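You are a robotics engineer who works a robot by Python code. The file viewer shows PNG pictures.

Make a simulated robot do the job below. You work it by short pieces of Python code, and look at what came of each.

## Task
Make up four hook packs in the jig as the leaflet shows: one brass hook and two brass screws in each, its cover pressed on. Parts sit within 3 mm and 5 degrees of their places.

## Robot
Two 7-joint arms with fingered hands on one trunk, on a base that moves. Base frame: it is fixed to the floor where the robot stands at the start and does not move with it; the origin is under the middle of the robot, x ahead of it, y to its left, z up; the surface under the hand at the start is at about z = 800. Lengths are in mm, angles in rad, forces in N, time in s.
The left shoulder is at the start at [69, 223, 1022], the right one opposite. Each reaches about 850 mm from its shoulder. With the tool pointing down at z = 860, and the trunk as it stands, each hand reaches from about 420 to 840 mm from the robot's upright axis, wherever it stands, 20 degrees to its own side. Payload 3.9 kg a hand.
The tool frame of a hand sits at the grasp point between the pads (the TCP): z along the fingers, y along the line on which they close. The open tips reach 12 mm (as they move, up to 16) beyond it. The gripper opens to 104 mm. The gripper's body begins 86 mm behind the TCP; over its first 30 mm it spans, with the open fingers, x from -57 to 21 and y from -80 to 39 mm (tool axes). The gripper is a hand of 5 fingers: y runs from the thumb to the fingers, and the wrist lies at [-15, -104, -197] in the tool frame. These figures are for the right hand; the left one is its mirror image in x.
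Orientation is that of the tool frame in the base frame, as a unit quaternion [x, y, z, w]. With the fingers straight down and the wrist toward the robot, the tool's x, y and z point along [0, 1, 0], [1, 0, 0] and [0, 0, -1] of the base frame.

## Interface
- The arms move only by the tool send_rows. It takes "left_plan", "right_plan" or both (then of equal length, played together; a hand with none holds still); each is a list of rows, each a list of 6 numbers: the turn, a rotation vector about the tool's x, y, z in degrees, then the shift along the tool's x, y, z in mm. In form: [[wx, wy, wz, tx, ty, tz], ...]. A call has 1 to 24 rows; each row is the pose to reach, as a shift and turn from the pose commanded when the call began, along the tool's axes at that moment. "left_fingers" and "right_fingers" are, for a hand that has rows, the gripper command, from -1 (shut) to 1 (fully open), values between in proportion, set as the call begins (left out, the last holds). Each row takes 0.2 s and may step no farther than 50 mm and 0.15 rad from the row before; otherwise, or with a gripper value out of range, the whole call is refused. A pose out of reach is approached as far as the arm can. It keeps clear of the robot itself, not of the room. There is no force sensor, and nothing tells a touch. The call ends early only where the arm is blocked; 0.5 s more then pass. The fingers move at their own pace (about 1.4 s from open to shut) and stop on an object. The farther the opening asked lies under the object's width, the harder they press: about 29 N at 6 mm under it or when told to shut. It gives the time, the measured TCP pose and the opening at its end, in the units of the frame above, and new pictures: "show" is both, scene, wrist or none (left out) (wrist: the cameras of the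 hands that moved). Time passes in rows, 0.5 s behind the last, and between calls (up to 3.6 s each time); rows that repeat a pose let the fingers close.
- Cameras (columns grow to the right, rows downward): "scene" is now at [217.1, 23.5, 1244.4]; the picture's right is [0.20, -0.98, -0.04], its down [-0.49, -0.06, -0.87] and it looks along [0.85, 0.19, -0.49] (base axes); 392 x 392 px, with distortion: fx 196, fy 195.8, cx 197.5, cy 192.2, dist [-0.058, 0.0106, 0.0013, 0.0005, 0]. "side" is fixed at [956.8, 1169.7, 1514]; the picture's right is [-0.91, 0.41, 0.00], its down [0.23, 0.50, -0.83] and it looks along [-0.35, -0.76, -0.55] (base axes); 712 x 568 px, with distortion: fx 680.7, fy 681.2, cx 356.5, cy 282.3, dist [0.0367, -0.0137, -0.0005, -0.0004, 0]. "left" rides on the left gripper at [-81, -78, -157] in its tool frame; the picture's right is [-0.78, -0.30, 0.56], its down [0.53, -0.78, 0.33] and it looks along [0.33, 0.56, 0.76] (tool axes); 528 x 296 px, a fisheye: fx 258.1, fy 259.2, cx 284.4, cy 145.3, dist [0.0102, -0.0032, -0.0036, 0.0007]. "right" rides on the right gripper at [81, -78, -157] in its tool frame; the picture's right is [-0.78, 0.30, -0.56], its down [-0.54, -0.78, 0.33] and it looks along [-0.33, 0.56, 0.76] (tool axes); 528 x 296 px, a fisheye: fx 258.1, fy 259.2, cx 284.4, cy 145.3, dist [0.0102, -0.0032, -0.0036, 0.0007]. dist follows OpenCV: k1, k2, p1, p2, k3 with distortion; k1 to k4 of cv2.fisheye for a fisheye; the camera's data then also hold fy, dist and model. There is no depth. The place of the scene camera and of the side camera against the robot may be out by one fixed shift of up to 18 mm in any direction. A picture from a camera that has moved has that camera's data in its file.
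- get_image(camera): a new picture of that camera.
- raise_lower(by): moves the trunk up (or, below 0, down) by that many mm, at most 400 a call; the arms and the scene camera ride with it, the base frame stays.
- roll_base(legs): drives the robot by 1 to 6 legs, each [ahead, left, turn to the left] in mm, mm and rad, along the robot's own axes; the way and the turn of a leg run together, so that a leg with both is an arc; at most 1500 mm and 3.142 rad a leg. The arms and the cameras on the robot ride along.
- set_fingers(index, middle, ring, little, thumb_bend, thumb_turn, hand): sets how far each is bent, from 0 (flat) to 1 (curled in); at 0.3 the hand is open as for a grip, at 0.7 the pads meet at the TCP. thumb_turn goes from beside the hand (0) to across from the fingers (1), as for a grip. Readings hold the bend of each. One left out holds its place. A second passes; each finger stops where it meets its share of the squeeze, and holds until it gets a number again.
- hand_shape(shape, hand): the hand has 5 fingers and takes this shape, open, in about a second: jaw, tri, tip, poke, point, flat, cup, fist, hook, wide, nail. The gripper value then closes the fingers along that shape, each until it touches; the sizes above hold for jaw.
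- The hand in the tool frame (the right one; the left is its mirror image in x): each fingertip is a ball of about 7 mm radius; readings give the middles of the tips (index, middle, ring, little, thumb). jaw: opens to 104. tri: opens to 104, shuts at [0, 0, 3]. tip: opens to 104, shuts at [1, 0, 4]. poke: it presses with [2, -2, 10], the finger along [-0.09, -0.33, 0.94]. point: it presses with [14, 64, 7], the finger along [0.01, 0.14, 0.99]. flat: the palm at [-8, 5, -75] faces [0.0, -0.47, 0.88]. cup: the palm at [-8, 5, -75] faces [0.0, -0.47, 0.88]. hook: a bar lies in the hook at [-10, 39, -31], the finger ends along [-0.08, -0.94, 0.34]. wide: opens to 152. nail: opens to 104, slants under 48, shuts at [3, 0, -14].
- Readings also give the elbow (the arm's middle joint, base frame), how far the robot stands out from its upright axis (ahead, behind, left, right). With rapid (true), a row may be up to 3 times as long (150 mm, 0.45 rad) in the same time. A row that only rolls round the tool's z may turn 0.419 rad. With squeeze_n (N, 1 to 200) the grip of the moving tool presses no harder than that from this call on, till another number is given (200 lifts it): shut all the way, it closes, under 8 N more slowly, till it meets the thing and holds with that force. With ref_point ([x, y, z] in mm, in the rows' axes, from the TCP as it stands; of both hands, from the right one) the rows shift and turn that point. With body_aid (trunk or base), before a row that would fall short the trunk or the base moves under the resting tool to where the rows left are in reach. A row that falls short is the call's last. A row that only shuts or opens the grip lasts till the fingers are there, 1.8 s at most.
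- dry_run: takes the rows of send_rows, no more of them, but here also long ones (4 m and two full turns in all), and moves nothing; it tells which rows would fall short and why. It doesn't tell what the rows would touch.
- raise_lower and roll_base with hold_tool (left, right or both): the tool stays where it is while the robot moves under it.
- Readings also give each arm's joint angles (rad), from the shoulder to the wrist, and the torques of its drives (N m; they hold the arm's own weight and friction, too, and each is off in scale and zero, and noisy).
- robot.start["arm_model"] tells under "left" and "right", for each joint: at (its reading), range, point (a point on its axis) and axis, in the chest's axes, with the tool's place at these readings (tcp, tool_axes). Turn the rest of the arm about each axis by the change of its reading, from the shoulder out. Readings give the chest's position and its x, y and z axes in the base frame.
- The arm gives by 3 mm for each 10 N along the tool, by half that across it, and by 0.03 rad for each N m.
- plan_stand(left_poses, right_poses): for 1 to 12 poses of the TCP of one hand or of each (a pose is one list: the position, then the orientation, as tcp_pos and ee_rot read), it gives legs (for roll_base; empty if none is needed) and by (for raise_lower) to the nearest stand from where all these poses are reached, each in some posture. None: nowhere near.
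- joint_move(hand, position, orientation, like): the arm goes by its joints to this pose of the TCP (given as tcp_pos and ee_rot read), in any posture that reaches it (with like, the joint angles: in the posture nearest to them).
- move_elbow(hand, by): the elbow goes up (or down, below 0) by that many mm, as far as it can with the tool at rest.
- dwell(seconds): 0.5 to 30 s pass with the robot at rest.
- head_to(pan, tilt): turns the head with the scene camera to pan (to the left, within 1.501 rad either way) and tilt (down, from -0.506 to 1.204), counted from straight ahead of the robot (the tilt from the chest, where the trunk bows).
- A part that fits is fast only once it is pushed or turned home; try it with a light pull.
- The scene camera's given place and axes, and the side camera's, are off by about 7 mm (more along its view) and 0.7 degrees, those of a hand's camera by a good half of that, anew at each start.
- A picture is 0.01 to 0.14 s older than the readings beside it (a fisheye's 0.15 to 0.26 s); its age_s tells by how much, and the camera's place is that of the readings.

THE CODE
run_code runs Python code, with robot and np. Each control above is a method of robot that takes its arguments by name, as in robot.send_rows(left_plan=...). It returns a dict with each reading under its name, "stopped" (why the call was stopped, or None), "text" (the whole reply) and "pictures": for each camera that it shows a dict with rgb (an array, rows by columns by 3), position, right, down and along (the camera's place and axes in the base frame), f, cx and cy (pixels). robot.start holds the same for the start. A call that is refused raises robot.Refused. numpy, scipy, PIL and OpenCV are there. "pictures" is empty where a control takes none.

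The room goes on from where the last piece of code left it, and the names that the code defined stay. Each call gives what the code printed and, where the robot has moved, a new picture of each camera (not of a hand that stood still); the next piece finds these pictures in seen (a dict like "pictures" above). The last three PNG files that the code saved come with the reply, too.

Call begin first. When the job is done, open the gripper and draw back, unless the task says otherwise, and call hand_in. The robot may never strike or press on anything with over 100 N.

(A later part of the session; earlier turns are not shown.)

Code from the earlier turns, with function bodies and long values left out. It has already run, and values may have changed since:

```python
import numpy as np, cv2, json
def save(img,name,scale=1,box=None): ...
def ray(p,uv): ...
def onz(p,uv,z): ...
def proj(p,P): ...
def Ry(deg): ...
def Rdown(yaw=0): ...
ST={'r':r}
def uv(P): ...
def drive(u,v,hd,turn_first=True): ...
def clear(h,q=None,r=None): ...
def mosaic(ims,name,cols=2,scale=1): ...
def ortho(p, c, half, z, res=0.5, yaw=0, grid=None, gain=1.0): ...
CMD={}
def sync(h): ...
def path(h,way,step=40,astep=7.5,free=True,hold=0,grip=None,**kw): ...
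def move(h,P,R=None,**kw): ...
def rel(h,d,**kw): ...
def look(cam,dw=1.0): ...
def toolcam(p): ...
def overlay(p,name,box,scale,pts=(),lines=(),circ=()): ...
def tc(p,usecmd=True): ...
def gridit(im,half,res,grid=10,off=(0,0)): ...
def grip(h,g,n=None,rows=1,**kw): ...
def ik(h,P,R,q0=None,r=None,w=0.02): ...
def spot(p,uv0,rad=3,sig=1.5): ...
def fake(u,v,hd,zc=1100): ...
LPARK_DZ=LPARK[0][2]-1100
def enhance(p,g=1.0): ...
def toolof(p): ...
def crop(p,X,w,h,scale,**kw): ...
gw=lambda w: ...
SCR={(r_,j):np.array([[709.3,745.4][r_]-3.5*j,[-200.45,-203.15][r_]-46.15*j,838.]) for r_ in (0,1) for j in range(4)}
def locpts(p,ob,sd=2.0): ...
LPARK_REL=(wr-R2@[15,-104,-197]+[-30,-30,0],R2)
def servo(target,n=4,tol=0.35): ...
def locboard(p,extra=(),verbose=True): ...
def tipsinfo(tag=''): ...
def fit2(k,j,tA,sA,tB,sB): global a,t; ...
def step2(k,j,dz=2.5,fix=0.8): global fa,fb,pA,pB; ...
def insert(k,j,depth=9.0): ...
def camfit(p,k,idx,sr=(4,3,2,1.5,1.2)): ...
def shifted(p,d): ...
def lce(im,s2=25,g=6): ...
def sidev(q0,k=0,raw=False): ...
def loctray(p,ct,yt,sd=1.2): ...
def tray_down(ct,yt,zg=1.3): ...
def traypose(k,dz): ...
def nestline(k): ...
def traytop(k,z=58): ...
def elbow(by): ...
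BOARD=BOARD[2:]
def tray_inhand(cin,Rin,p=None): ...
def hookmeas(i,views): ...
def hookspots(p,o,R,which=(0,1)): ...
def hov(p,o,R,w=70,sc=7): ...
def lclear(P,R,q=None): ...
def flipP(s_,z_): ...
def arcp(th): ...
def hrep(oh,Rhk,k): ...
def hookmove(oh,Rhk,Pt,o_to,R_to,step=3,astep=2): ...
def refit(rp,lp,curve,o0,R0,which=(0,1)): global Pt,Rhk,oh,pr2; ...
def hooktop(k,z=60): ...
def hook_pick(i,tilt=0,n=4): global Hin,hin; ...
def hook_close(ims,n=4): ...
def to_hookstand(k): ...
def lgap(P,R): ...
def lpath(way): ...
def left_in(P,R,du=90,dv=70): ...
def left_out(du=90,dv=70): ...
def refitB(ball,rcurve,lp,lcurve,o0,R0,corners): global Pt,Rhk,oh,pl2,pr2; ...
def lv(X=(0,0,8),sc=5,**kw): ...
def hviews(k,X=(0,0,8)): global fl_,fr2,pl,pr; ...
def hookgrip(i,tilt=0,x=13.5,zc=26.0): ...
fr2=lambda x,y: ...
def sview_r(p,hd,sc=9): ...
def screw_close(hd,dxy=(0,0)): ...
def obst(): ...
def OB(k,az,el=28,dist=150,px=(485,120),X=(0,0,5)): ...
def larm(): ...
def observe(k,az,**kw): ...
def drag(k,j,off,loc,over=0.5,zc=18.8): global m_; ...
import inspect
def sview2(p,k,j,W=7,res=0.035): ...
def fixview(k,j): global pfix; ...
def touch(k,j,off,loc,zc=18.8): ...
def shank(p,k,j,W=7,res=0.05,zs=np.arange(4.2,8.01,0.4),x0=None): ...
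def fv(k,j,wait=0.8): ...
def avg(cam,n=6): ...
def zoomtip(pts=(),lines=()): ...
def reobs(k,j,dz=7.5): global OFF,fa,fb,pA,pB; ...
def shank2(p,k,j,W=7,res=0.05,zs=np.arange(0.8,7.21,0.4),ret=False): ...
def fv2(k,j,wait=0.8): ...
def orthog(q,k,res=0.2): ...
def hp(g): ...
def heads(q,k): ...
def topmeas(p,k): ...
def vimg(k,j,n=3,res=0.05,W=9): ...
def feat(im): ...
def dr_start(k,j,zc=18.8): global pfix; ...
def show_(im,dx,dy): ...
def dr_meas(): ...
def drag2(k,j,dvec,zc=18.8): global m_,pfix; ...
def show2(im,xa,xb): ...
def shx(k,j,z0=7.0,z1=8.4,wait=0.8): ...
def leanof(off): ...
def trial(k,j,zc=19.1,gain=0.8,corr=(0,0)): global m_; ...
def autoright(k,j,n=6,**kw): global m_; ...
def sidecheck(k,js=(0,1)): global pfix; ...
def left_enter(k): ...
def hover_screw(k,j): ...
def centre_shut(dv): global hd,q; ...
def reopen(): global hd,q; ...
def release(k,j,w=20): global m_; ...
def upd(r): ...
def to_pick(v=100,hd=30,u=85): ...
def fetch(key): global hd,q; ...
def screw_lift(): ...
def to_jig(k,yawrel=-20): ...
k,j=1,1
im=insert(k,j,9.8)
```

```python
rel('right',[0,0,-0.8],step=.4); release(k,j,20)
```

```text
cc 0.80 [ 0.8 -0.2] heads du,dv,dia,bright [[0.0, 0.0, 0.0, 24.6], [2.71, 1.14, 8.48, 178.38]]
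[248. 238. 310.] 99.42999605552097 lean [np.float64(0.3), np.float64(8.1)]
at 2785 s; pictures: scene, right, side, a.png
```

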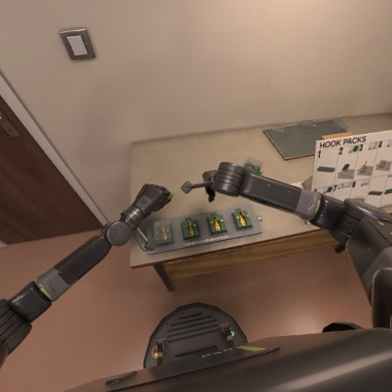

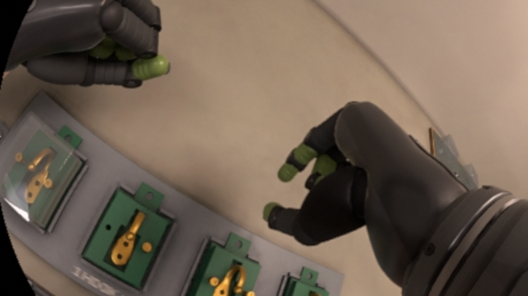

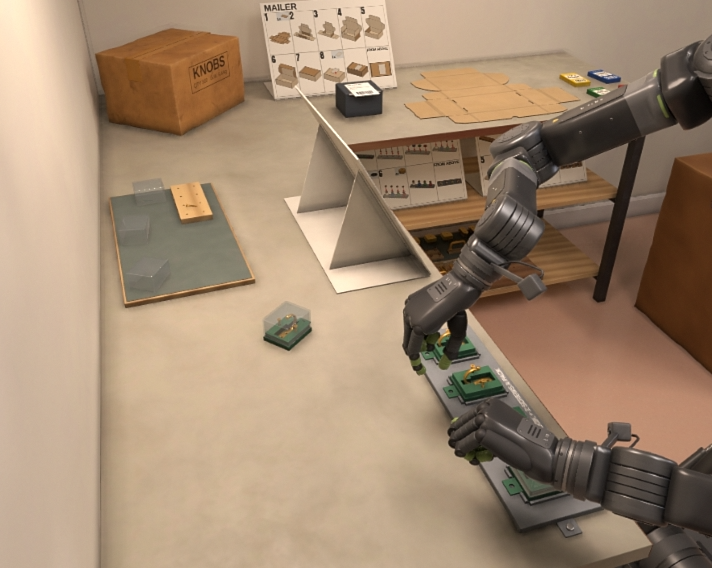

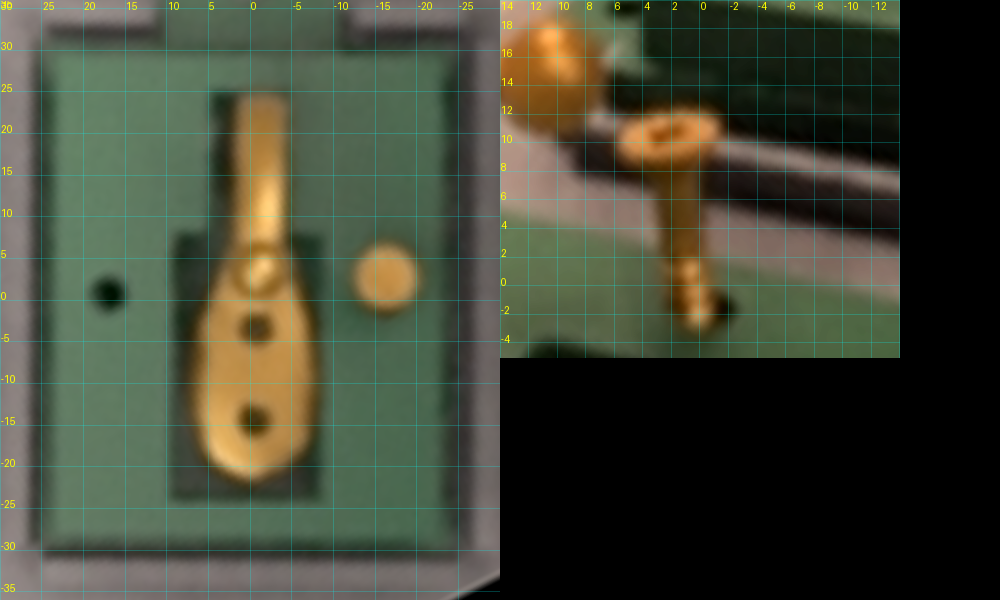

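```python
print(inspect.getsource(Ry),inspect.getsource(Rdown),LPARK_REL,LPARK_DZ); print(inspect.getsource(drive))
Sh,St=np.array([740,-238,827.6]),np.array([716.5,-229.5,825])
qr=[0.23,1.258,-0.642,1.447,0.744,-0.658,0.915]
Hb=SCR[(0,2)]-[0,0,14]
def tiltpose(H,yaw,th,up=0):
    R=Rdown(yaw)@Ry(-th); return H+[0,0,up]-R@np.array([19.,0,-9]),R
for (u_,v_,h_,zc) in [(85,30,30,1270),(85,-100,30,1270),(90,-100,40,1250),(90,-200,40,1230),(90,-200,25,1200),(95,-250,40,1200),(90,-300,50,1200)]:
    r_=fake(u_,v_,h_,zc); q0=qr; row=[]
    for P_,R_ in [((Sh+St)/2+[0,0,-6],Rdown(70)),tiltpose(Hb,70,30,20),tiltpose(Hb,70,45),tiltpose(Hb,70,62)]:
        q0,e_=ik('right',P_,R_,q0=q0,r=r_); row.append((round(e_,3),int(clear('right',q0,r_).min())))
    print(u_,v_,h_,zc,row,np.round(q0,2))
```

```text
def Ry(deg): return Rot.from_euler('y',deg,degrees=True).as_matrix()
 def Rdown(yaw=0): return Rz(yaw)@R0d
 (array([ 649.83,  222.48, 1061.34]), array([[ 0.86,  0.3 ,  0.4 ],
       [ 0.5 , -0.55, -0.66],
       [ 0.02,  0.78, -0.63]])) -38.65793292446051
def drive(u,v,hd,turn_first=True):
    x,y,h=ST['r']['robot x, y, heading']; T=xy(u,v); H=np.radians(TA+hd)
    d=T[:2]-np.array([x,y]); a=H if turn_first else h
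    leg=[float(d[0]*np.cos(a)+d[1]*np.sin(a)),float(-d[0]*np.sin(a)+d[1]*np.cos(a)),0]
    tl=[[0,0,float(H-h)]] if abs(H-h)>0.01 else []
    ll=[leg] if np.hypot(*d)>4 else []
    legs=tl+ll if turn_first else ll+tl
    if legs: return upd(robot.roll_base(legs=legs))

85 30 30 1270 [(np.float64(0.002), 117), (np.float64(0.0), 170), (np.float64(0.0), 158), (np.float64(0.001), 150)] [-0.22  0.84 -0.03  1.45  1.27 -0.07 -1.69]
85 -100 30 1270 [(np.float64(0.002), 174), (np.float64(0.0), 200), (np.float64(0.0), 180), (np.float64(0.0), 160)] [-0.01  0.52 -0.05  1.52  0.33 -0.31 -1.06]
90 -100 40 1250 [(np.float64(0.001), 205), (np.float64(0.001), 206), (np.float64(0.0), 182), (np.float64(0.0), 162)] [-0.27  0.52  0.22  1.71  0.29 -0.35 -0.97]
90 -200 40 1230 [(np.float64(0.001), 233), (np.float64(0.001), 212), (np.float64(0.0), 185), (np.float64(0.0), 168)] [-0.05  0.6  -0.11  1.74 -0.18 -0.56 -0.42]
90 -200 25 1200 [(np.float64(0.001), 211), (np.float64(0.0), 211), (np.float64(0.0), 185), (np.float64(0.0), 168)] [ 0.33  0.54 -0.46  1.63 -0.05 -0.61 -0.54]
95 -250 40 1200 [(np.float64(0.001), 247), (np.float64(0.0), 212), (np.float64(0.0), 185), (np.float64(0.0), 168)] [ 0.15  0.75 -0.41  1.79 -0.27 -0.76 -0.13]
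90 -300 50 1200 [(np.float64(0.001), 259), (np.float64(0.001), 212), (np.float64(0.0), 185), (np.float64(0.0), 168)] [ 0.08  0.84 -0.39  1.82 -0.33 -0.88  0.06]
at 2785 s; pictures: none, as the robot has not moved
```

```python
ps=look('side',0)
for px,z_ in (((355,148),800),((640,113),800),((440,200),550),((520,295),150),((600,300),0),((430,275),800)):
    print(px,np.round(uv(np.ravel(onz(ps,px,z_))[:2])))
left_out(); to_pick(-100,hd=35,u=85)
r_=ST['r']; print(r_['robot x, y, heading'],r_['right_elbow'],clear('right'),clear('left'))
```

```text
(355, 148) [ 286. -385.]
(640, 113) [-613. -377.]
(440, 200) [ -25. -483.]
(520, 295) [-342. -440.]
(600, 300) [-745. -504.]
(430, 275) [339. 264.]
path gap 106 lclear 43 table 62
gap 140 tclear 271 lclear 171
elbow before 1153.7
after 1220.9
drive clearance [170. 170. 170.]
[80.6, -104.5, 0.504] [519.6, -299.8, 1222.5] [193. 196. 193.] [524. 422. 267.]
at 2802 s; pictures: scene, right, left, side
```

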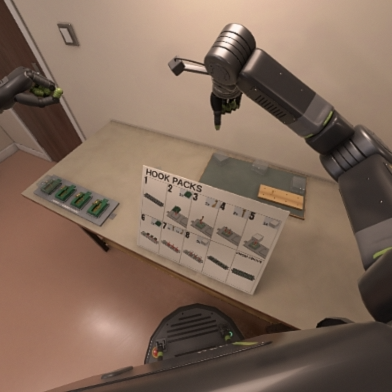

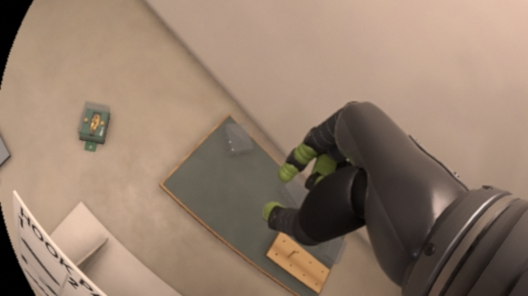

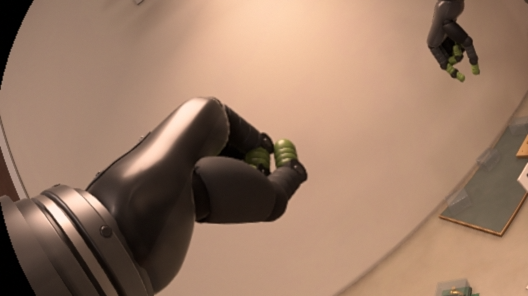

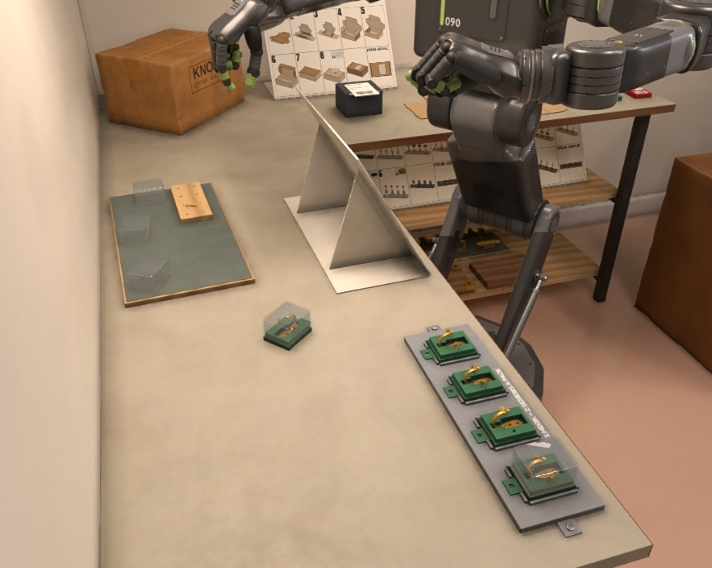

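```python
upd(robot.hand_shape(shape='nail',hand='right')); sync('right')
Sm=(Sh+St)/2
move('right',[745,-240,1060],Rdown(30)); print(clear('right'),ST['r']['right_joint angles'])
move('right',[745,-240,960],Rdown(68)); print(clear('right'),ST['r']['right_joint angles'])
grip('right',gw(20),n=5); tipsinfo('nail20')
move('right',Sm+[8,-3,62],Rdown(68)); print(clear('right'),ST['r']['right_joint angles'])
look('right',0.7); q=locboard(avg('right',3))
save(gridit(ortho(enhance(q),Sm,(30,30),826.3,0.08,0),(30,30),0.08,5),'a.png')
```

```text
[297. 276. 271.] [0.977, 1.211, -0.822, 1.607, 1.189, -1.138, 0.304]
[269. 255. 281.] [0.853, 1.077, -0.813, 1.232, 1.674, -1.059, -0.771]
nail20 2810.0 w 20.6 idx [  3.3  16.7 -14.5] th [  1.6 -18.2 -14.5] d 34.9
[255. 229. 274.] [0.726, 1.016, -0.81, 1.166, 1.681, -0.937, -0.862]
loc 6 [-0.9   0.27 -0.05] sd [0.16 0.08 0.35] [ 0.4 -0.1  0.7  0.1 -0.1  0.1 -0.1 -0.  -0.2  0.3 -0.5 -0.4]
at 2812 s; pictures: scene, right, side, a.png
```

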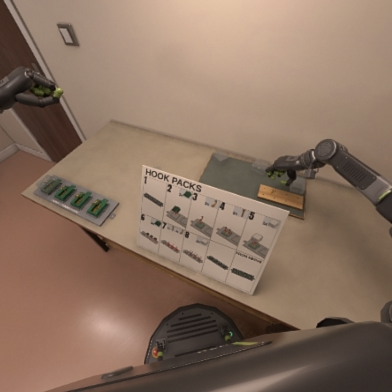

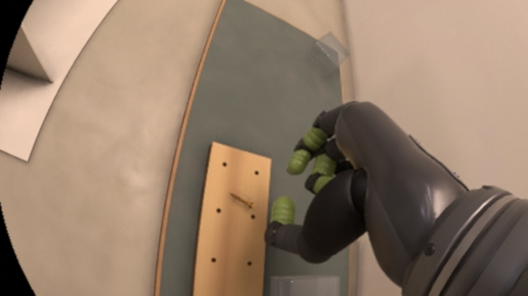

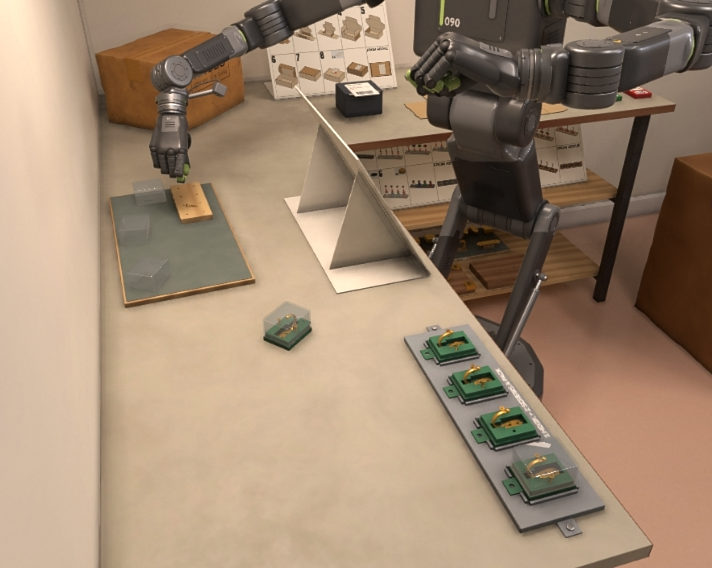

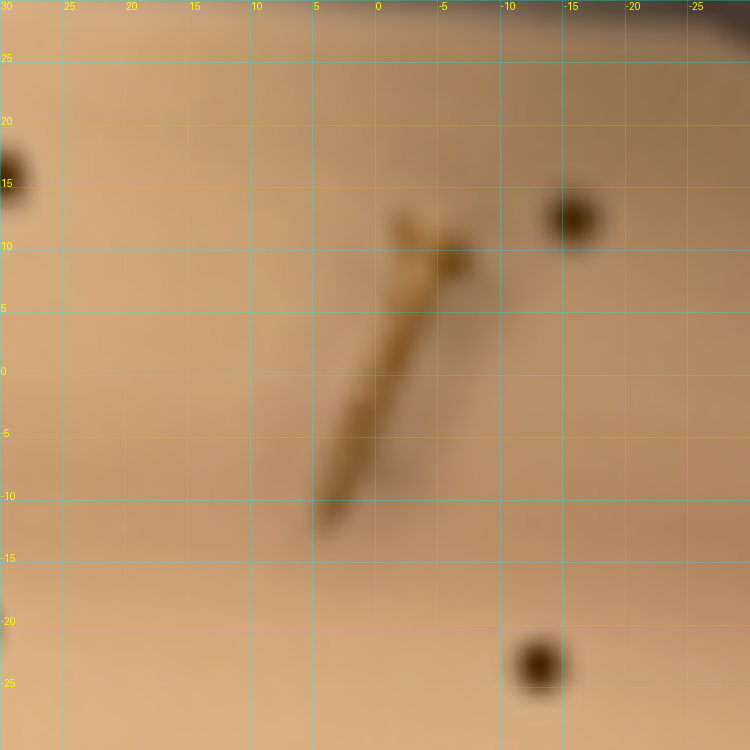

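```python
Sh=np.array([739.5,-238.3,827.6]); St=np.array([716,-229.6,825.]); ax=(St-Sh)*[1,1,0]; ax/=np.linalg.norm(ax); yaw0=np.degrees(np.arctan2(ax[1],ax[0]))-90; print(yaw0)
G=Sh+ax*9.5; G[2]=824; R0=Rdown(yaw0); NT=np.array([2.7,-0.4,-14.3])
grip('right',gw(16),n=5); tipsinfo('')
T=G+[0,0,13]-R0@NT
path('right',[(T+[0,0,20],R0),(T+[0,0,4],None)],step=10); q=servo(T,n=4,tol=0.4)
Pt,Rt_=toolof(q); sh,st_=Rt_.T@(Sh-Pt),Rt_.T@(St-Pt); print(sh,st_); tipsinfo('')
def nview(p,sc=7,**kw): return overlay(enhance(toolcam(p)),None,(245,140,335,235),sc,**kw)
mosaic([nview(avg('right',3),lines=[[sh,st_]],pts=[NT]),crop(avg('side',4),G+[0,0,12],30,30,22)[0]],'a.png',2)
```

```text
69.6848043732679
 2812.6 w 16.0 idx [  2.8  14.  -15.1] th [  2.5 -13.8 -15.8] d 27.8
loc 3 [-0.43 -0.26 -0.32] sd [0.16 0.09 0.3 ] [ 0.7  0.  -0.2  0.1 -0.4 -0.1]
err [-0.86  0.42  3.63]
loc 3 [-0.63  0.06 -0.41] sd [0.17 0.09 0.29] [ 1.2  0.1  0.2  0.  -1.7 -0.1]
err [-0.42 -0.35  0.61]
loc 3 [-0.4  -0.07 -0.06] sd [0.16 0.09 0.29] [ 1.  -0.   0.2  0.2 -1.5 -0.1]
err [0.34 0.78 0.32]
loc 3 [-0.72 -0.17 -0.05] sd [0.17 0.09 0.29] [ 1.1  0.2  0.2 -0.1 -1.6  0. ]
err [-0.33 -0.83 -0.01]
[-6.81  0.51 -4.92] [18.25  0.47 -2.28]
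 2819.1 w 16.5 idx [  2.3  15.  -13.9] th [  1.4 -16.2 -15.1] d 31.2
at 2819 s; pictures: scene, right, side, a.png
```

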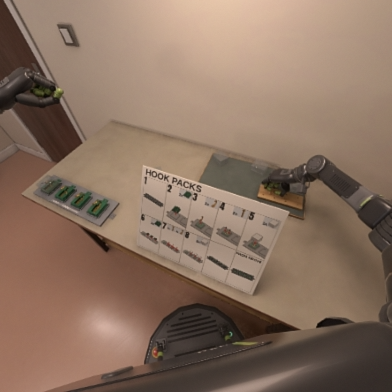

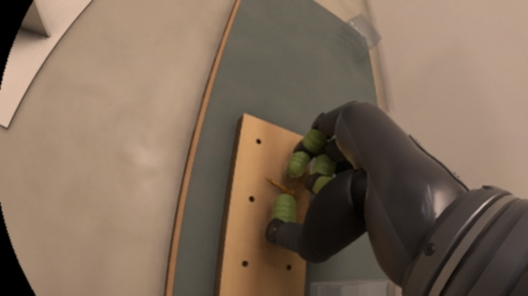

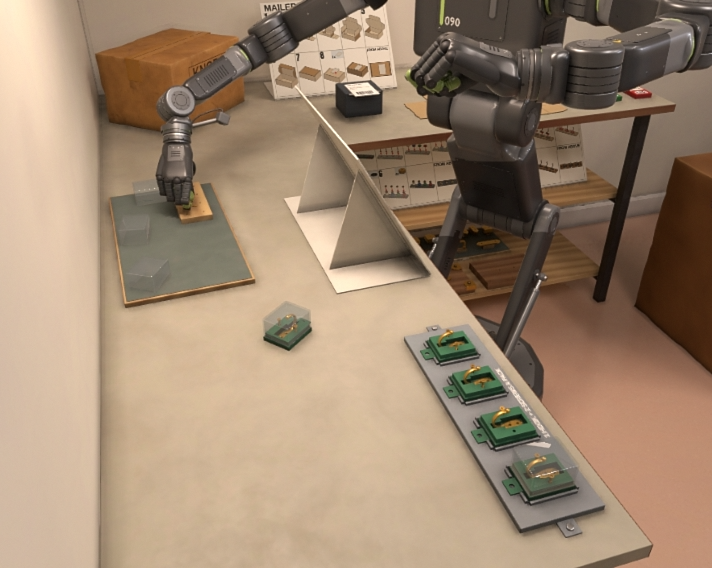

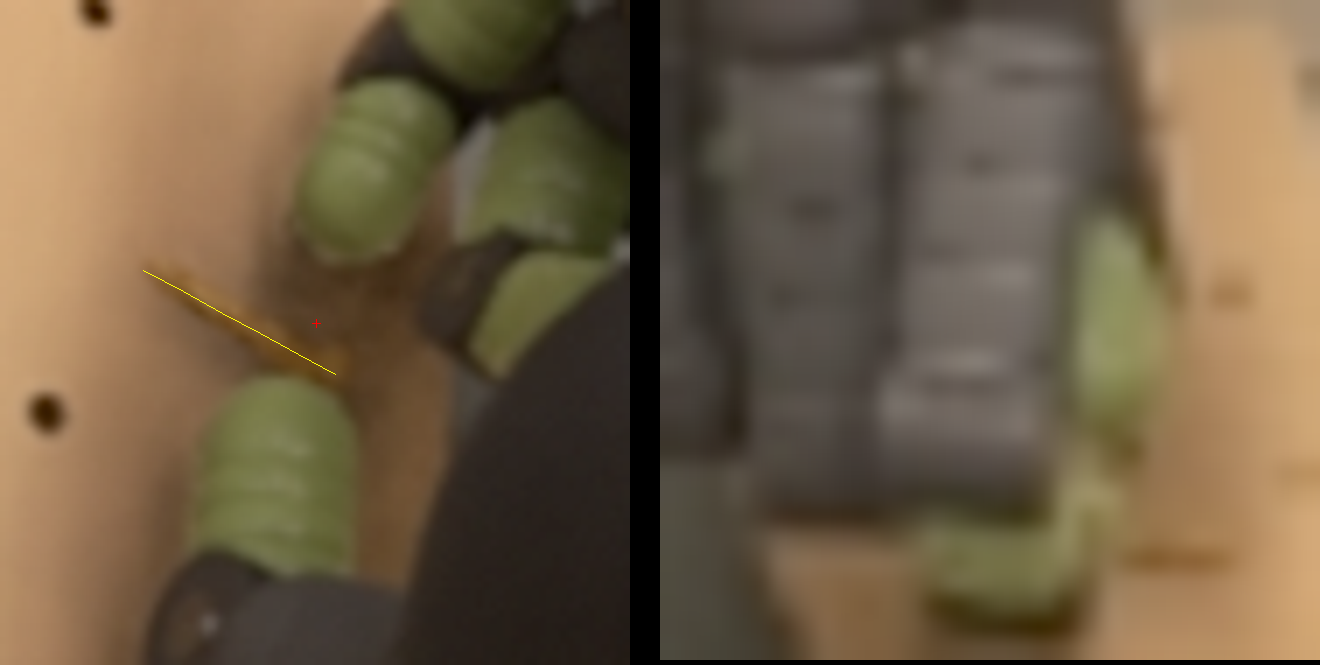

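```python
def fshift(a0,a1,box):
    x0,y0,x1,y1=box; f=lambda im:cv2.resize((im[:,:,1].astype(np.float32)-im[:,:,0])/(im[:,:,1].astype(np.float32)+im[:,:,0]+20),None,fx=8,fy=8,interpolation=cv2.INTER_CUBIC)
    T_=f(a0[y0:y1,x0:x1]); F=f(a1[y0-4:y1+4,x0-4:x1+4]); cc=cv2.matchTemplate(F,T_,cv2.TM_CCOEFF_NORMED); iy,ix=np.unravel_index(np.argmax(cc),cc.shape); return (ix-32)/8,(iy-32)/8
a0=avg('right',3)['rgb']
for dz in (3.5,1,1,1):
    rel('right',[0,0,-dz],step=1); look('right',0.6); p=avg('right',3); q=locboard(p,verbose=False); Pt,Rt_=toolof(q)
    print('ball z',round((Pt+Rt_@NT)[2]-824,2),'idx',fshift(a0,p['rgb'],(284,152,310,181)),'th',fshift(a0,p['rgb'],(270,190,298,216)))
sh,st_=Rt_.T@(Sh-Pt),Rt_.T@(St-Pt); print(sh,st_); tipsinfo('')
mosaic([nview(avg('right',3),lines=[[sh,st_]],pts=[NT]),crop(avg('side',4),G+[0,0,12],30,30,22)[0]],'a.png',2)
```

```text
loc 3 [-1.07  0.53 -0.83] sd [0.16 0.09 0.29] [ 1.1  0.1 -0.2  0.1 -0.5 -0.2]
ball z 9.39 idx (np.float64(0.0), np.float64(0.125)) th (np.float64(0.0), np.float64(-0.125))
loc 3 [-1.1  -0.06 -0.36] sd [0.17 0.09 0.29] [ 1.7  0.3  0.1 -0.3 -1.7  0.1]
ball z 8.61 idx (np.float64(0.0), np.float64(0.125)) th (np.float64(0.0), np.float64(-0.125))
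loc 3 [-0.56  0.26 -0.63] sd [0.15 0.09 0.28] [ 0.8  0.  -0.5  0.1 -0.1 -0.2]
ball z 7.78 idx (np.float64(0.0), np.float64(0.125)) th (np.float64(0.0), np.float64(-0.25))
loc 3 [-0.49  0.14 -0.66] sd [0.15 0.08 0.28] [ 0.5  0.1 -0.5  0.  -0.  -0.1]
ball z 7.37 idx (np.float64(0.25), np.float64(0.125)) th (np.float64(0.125), np.float64(-0.125))
[ -6.45   0.08 -10.55] [18.61 -0.02 -7.9 ]
 2823.7 w 16.2 idx [  2.3  15.  -13.9] th [  1.4 -16.2 -15.1] d 31.2
at 2824 s; pictures: scene, right, side, a.png
```

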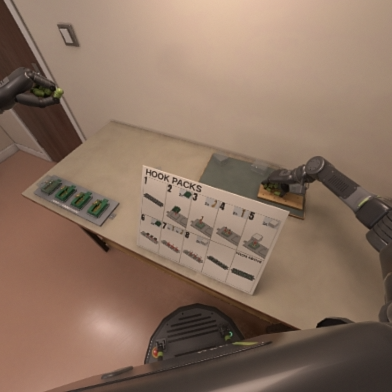

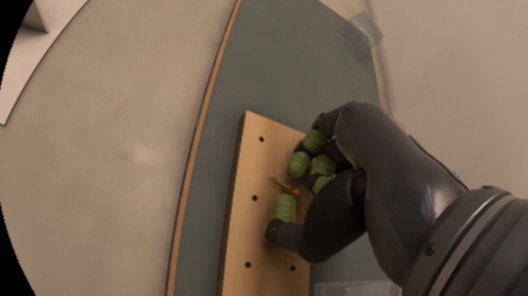

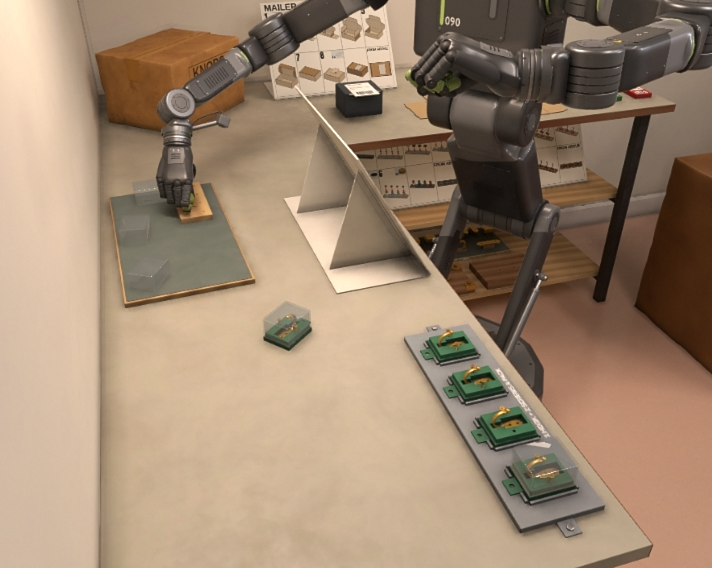

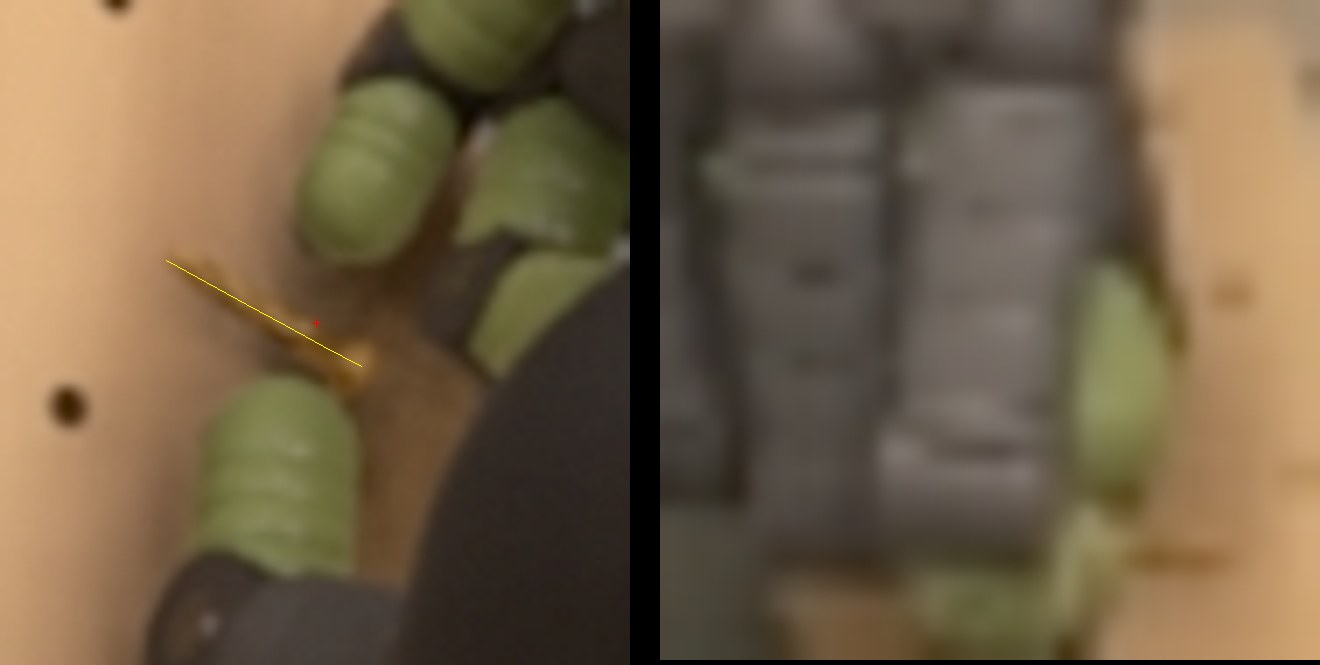

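```python
rel('right',[0,0,-1],step=1); look('right',0.6); p=avg('right',3); q=locboard(p,verbose=False); Pt,Rt_=toolof(q)
print('ball z',round((Pt+Rt_@NT)[2]-824,2),'idx',fshift(a0,p['rgb'],(284,152,310,181)),'th',fshift(a0,p['rgb'],(270,190,298,216)))
grip('right',-1,n=5); look('right',0.6); ims=[nview(avg('right',3),5)]; tipsinfo('shut')
rel('right',[0,0,8],step=8); look('right',0.6); ims.append(nview(avg('right',3),5)); tipsinfo('+8')
rel('right',[0,0,8],step=8); look('right',0.6); ims.append(nview(avg('right',3),5)); tipsinfo('+16')
mosaic(ims,'a.png',3)
```

```text
loc 3 [-0.84 -0.17  0.19] sd [0.16 0.08 0.28] [ 1.9  0.1  0.  -0.2 -1.4  0.1]
ball z 7.29 idx (np.float64(0.0), np.float64(1.0)) th (np.float64(0.125), np.float64(-0.125))
shut 2826.8 w 0.5 idx [  4.4   4.7 -13.7] th [  2.5  -7.8 -15.8] d 12.8
+8 2828.2 w 0.5 idx [  4.4   4.7 -13.7] th [  2.5  -7.8 -15.8] d 12.8
+16 2829.5 w 0.5 idx [  4.4   4.7 -13.7] th [  2.5  -7.8 -15.8] d 12.8
at 2830 s; pictures: scene, right, side, a.png
```

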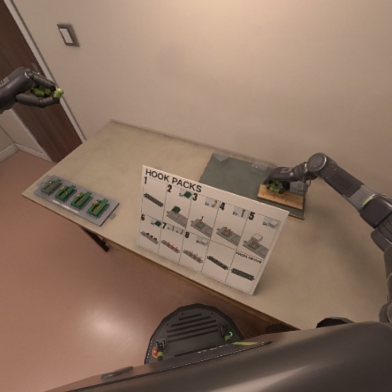

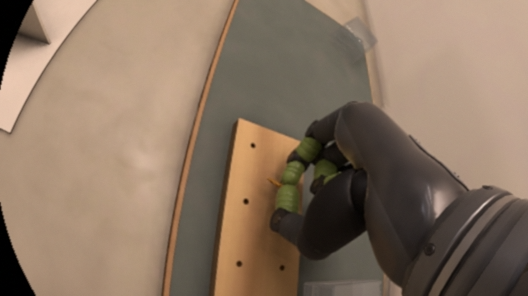

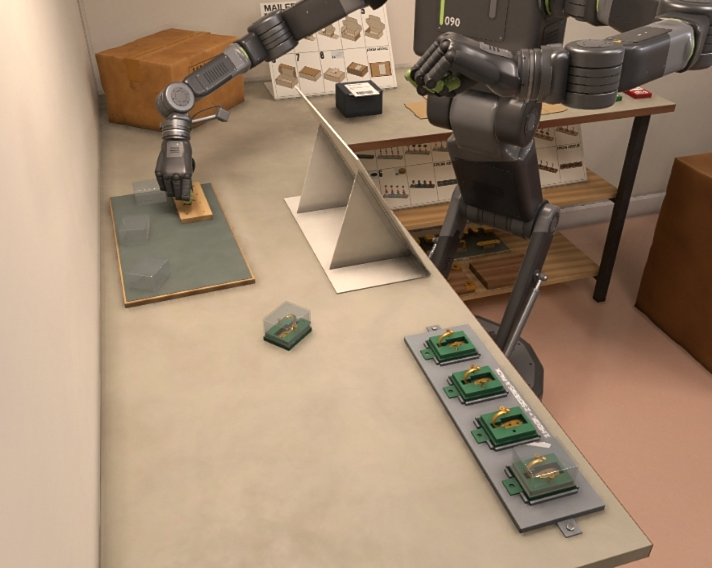

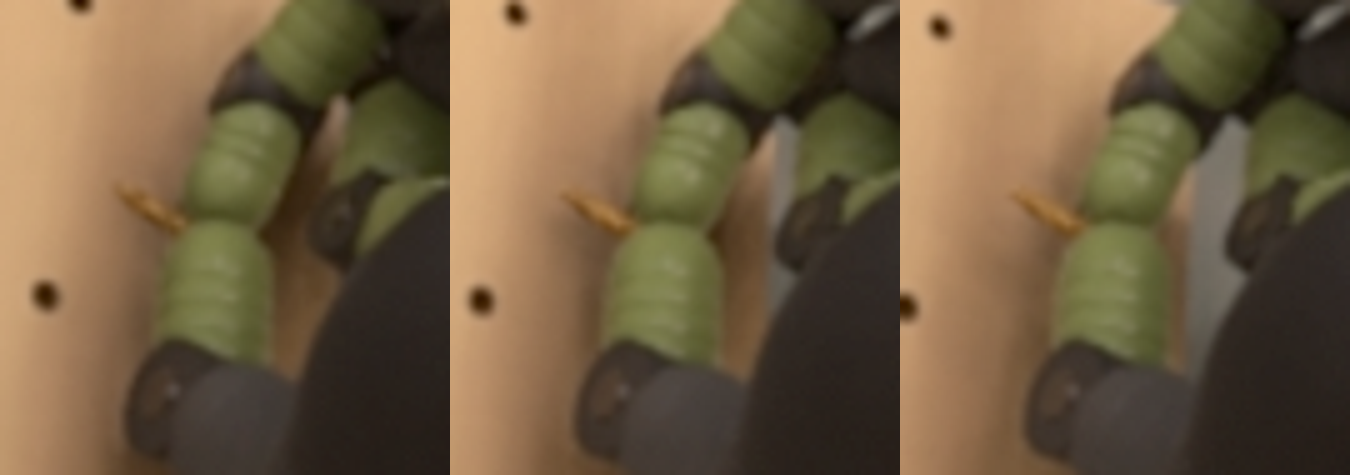

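```python
pt=toolcam(avg('right',5)); im=overlay(enhance(pt),None,(260,170,290,195),24); 
for px in ((266.9,178.1),(278.5,185.0)):
    dr=ray(pt,px)[0]; o=pt['position']
    print(px,[np.round(o+dr*(z_-o[2])/dr[2],1).tolist() for z_ in (-10,-8.5,-7)])
rel('right',[0,0,20],step=8); P,R=CMD['right']
mosaic([im,crop(avg('side',6),P+R@np.array([8,0,-8.]),26,26,24)[0]],'a.png',2)
```

```text
(266.9, 178.1) [[20.0, -2.7, -10.0], [19.4, -1.9, -8.5], [18.8, -1.2, -7.0]]
(278.5, 185.0) [[9.4, -2.5, -10.0], [8.7, -1.7, -8.5], [8.0, -1.0, -7.0]]
at 2831 s; pictures: scene, right, side, a.png
```

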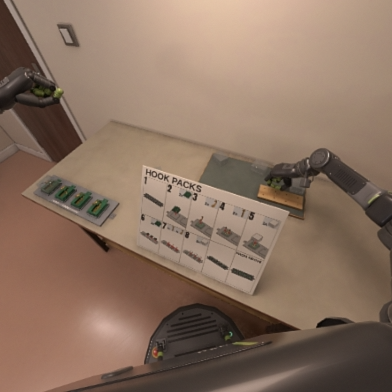

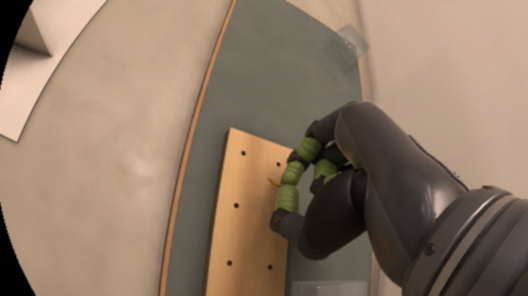

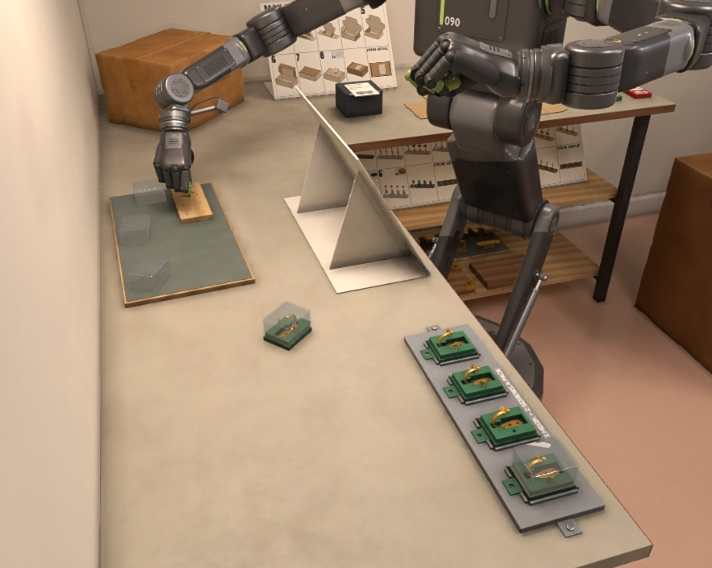

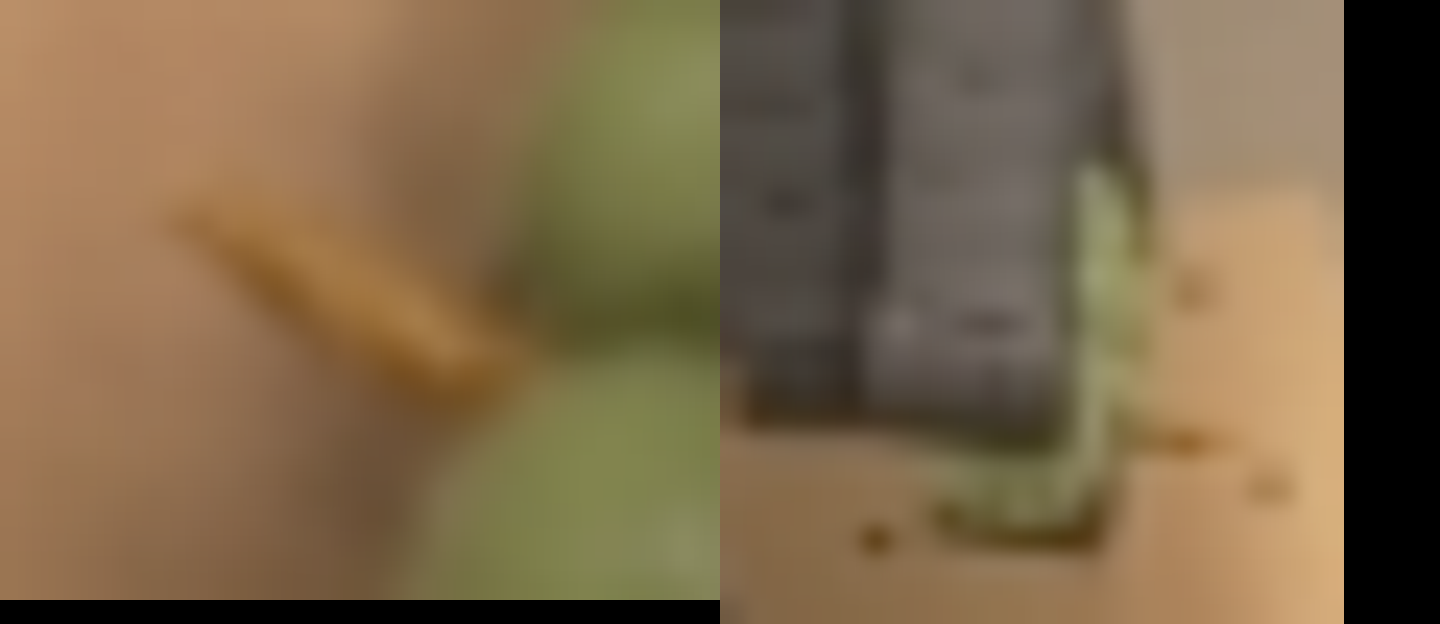

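```python
tipN=np.array([19.5,-2.0,-8.5]); Hb=SCR[(1,2)]-[0,0,14]
def tp(th,up,yaw=70,d=(0,0,0)):
    R=Rdown(yaw)@Ry(-th); return Hb+np.array(d)+[0,0,up]-R@tipN,R
path('right',[tp(0,40),tp(22,35),tp(45,22)],step=12,astep=4); print(clear('right'),ST['r']['right_joint angles'])
move('right',*tp(45,10),step=4); look('right',0.7); p=avg('right',3); tipsinfo('')
q=tc(p); save(overlay(enhance(q),None,(150,60,400,296),4,pts=BOARD),'a.png'); print('cam',q['position'])
```

```text
[296. 197. 201.] [0.204, 1.093, -0.586, 1.506, 0.431, -0.33, -0.253]
 2836.8 w 0.3 idx [  4.3   5.5 -14. ] th [  2.8  -9.4 -15.4] d 15.0
cam [ 563.34 -317.41  899.31]
at 2837 s; pictures: scene, right, side, a.png
```

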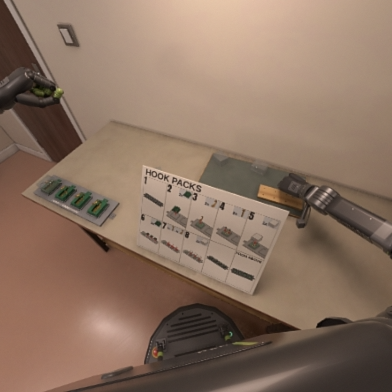

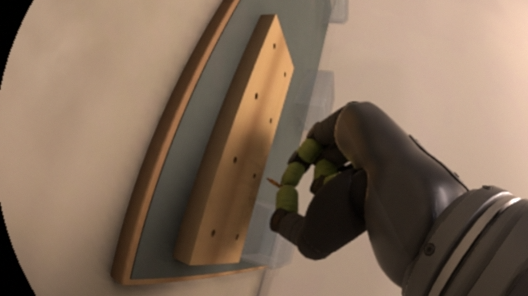

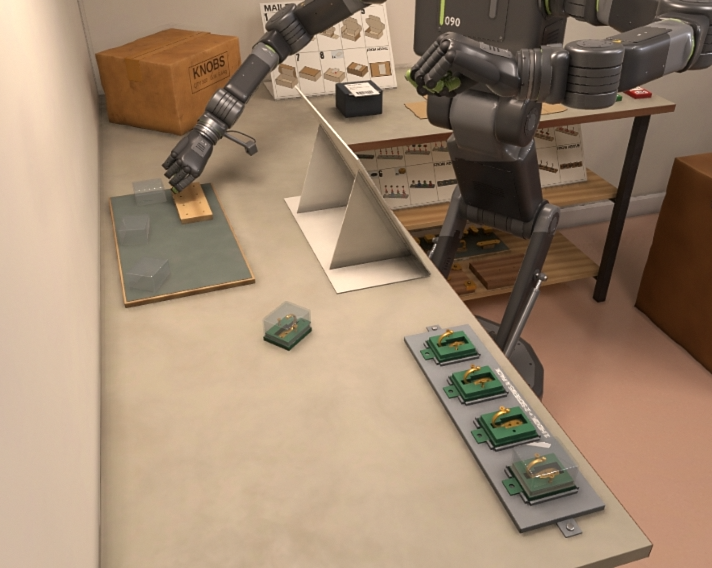

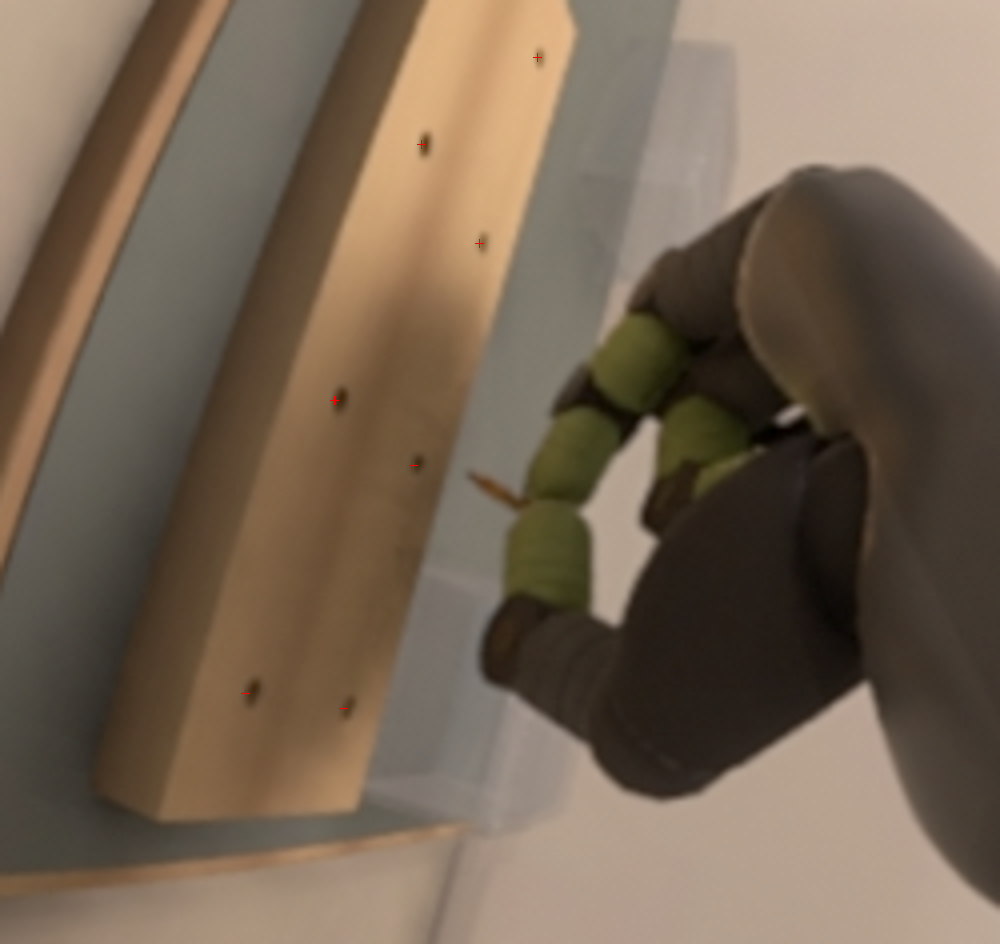

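```python
def locb2(p,skip=None):
    p=tc(p); ob=[]
    for X in BOARD:
        if skip is not None and np.linalg.norm(X-skip)<3: continue
        u_=proj(p,X)[0]
        if not(12<u_[0]<500 and 8<u_[1]<288): continue
        q,cst=spot(p,u_,2.5,1.0)
        if cst>0.2: ob.append((X,q,0.15))
    return locpts(p,ob,1.2)
q=locb2(p); Pt,Rt_=toolof(q); X=Pt+Rt_@tipN; print('tip-hole',X-Hb)
ps=avg('side',8); im,fs=crop(ps,Hb+[0,0,5],40,36,24,pts=BOARD+[X]); save(im,'a.png')
im2=overlay(enhance(toolcam(p)),None,(248,165,284,192),24,pts=[tipN,Rt_.T@(Hb-Pt)]); save(im2,'b.png')
```

```text
loc 8 [-1.04 -0.51 -0.36] sd [0.18 0.07 0.1 ] [ 1.2  0.7  1.8  0.3  0.5  0.   0.5 -0.4 -1.8 -0.3 -1.4  0.8 -2.4 -1.4  0.6  0.4]
tip-hole [-0.25  0.12 10.46]
at 2837 s; pictures: a.png, b.png
```

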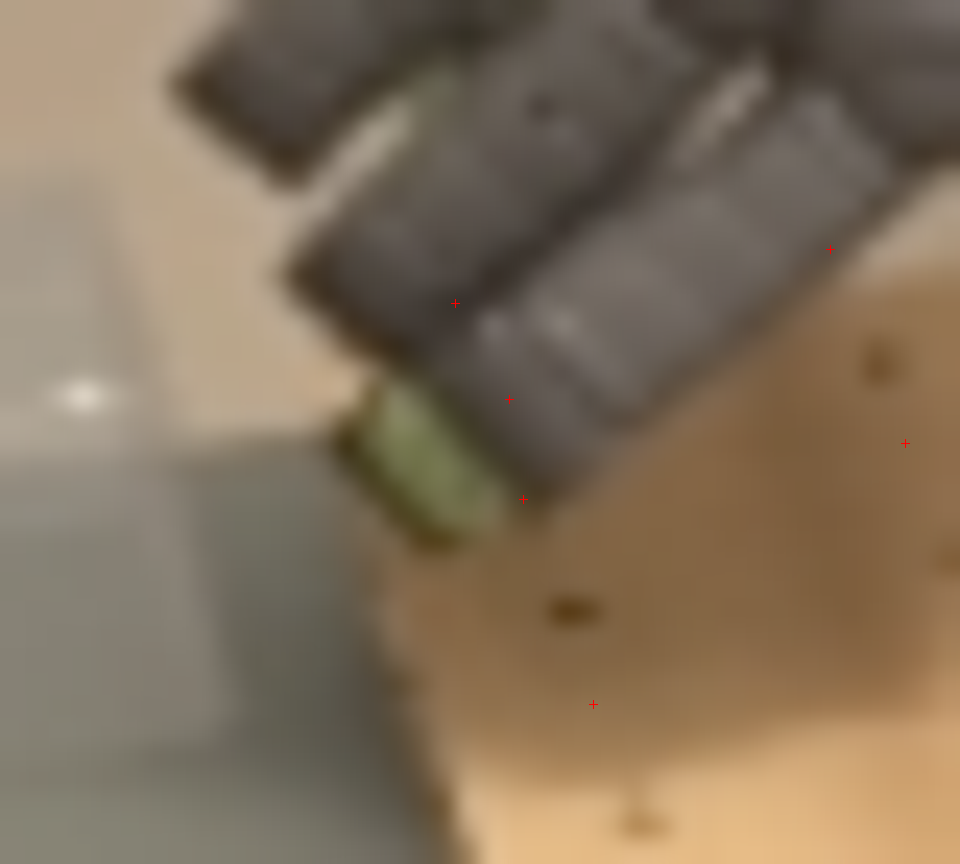

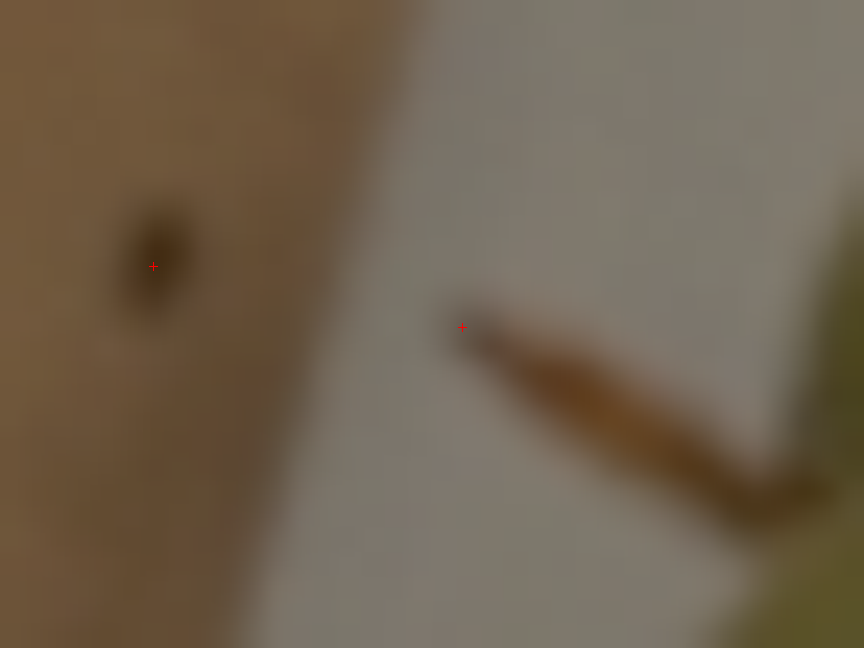

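```python
tipN=np.array([19.9,-2.0,-8.5]); Hb=SCR[(0,2)]-[0,0,14]
def tipview(lines=()):
    look('right',0.6); p=avg('right',4); q=locb2(p,skip=Hb); Pt,Rt_=toolof(q); e=Pt+Rt_@tipN-Hb; print('tip-hole',e,'cam z',q['position'][2])
    cir=[Rt_.T@(Hb+[2.2*np.cos(a_),2.2*np.sin(a_),0]-Pt) for a_ in np.linspace(0,2*np.pi,20)]
    return e,overlay(enhance(toolcam(p)),None,(254,166,284,192),18,pts=[tipN],lines=[cir])
path('right',[tp(48,10),tp(48,4)],step=6)
e,im=tipview(); rel('right',np.array([0,0,2.])-e,step=1); e,im2=tipview()
mosaic([im,im2,crop(avg('side',8),Hb+[0,0,-5],26,26,18)[0]],'a.png',3)
```

```text
loc 7 [-1.78  0.42 -0.73] sd [0.3  0.09 0.13] [-3.8 -1.6 -2.1  3.5  1.9 -1.8  0.3  0.  16.2  2.9  0.3  0.5 -1.2 -1.2]
tip-hole [-0.62  0.08  4.3 ] cam z 884.380957458269
loc 6 [-1.42 -0.29 -0.46] sd [0.27 0.11 0.12] [-1.2  0.2 -2.2  3.3  2.3 -2.7 -0.6 -3.8  0.7  4.7  0.4 -0.2]
tip-hole [-0.4  -0.21  1.59] cam z 882.1215652614794
at 2841 s; pictures: scene, right, side, a.png
```

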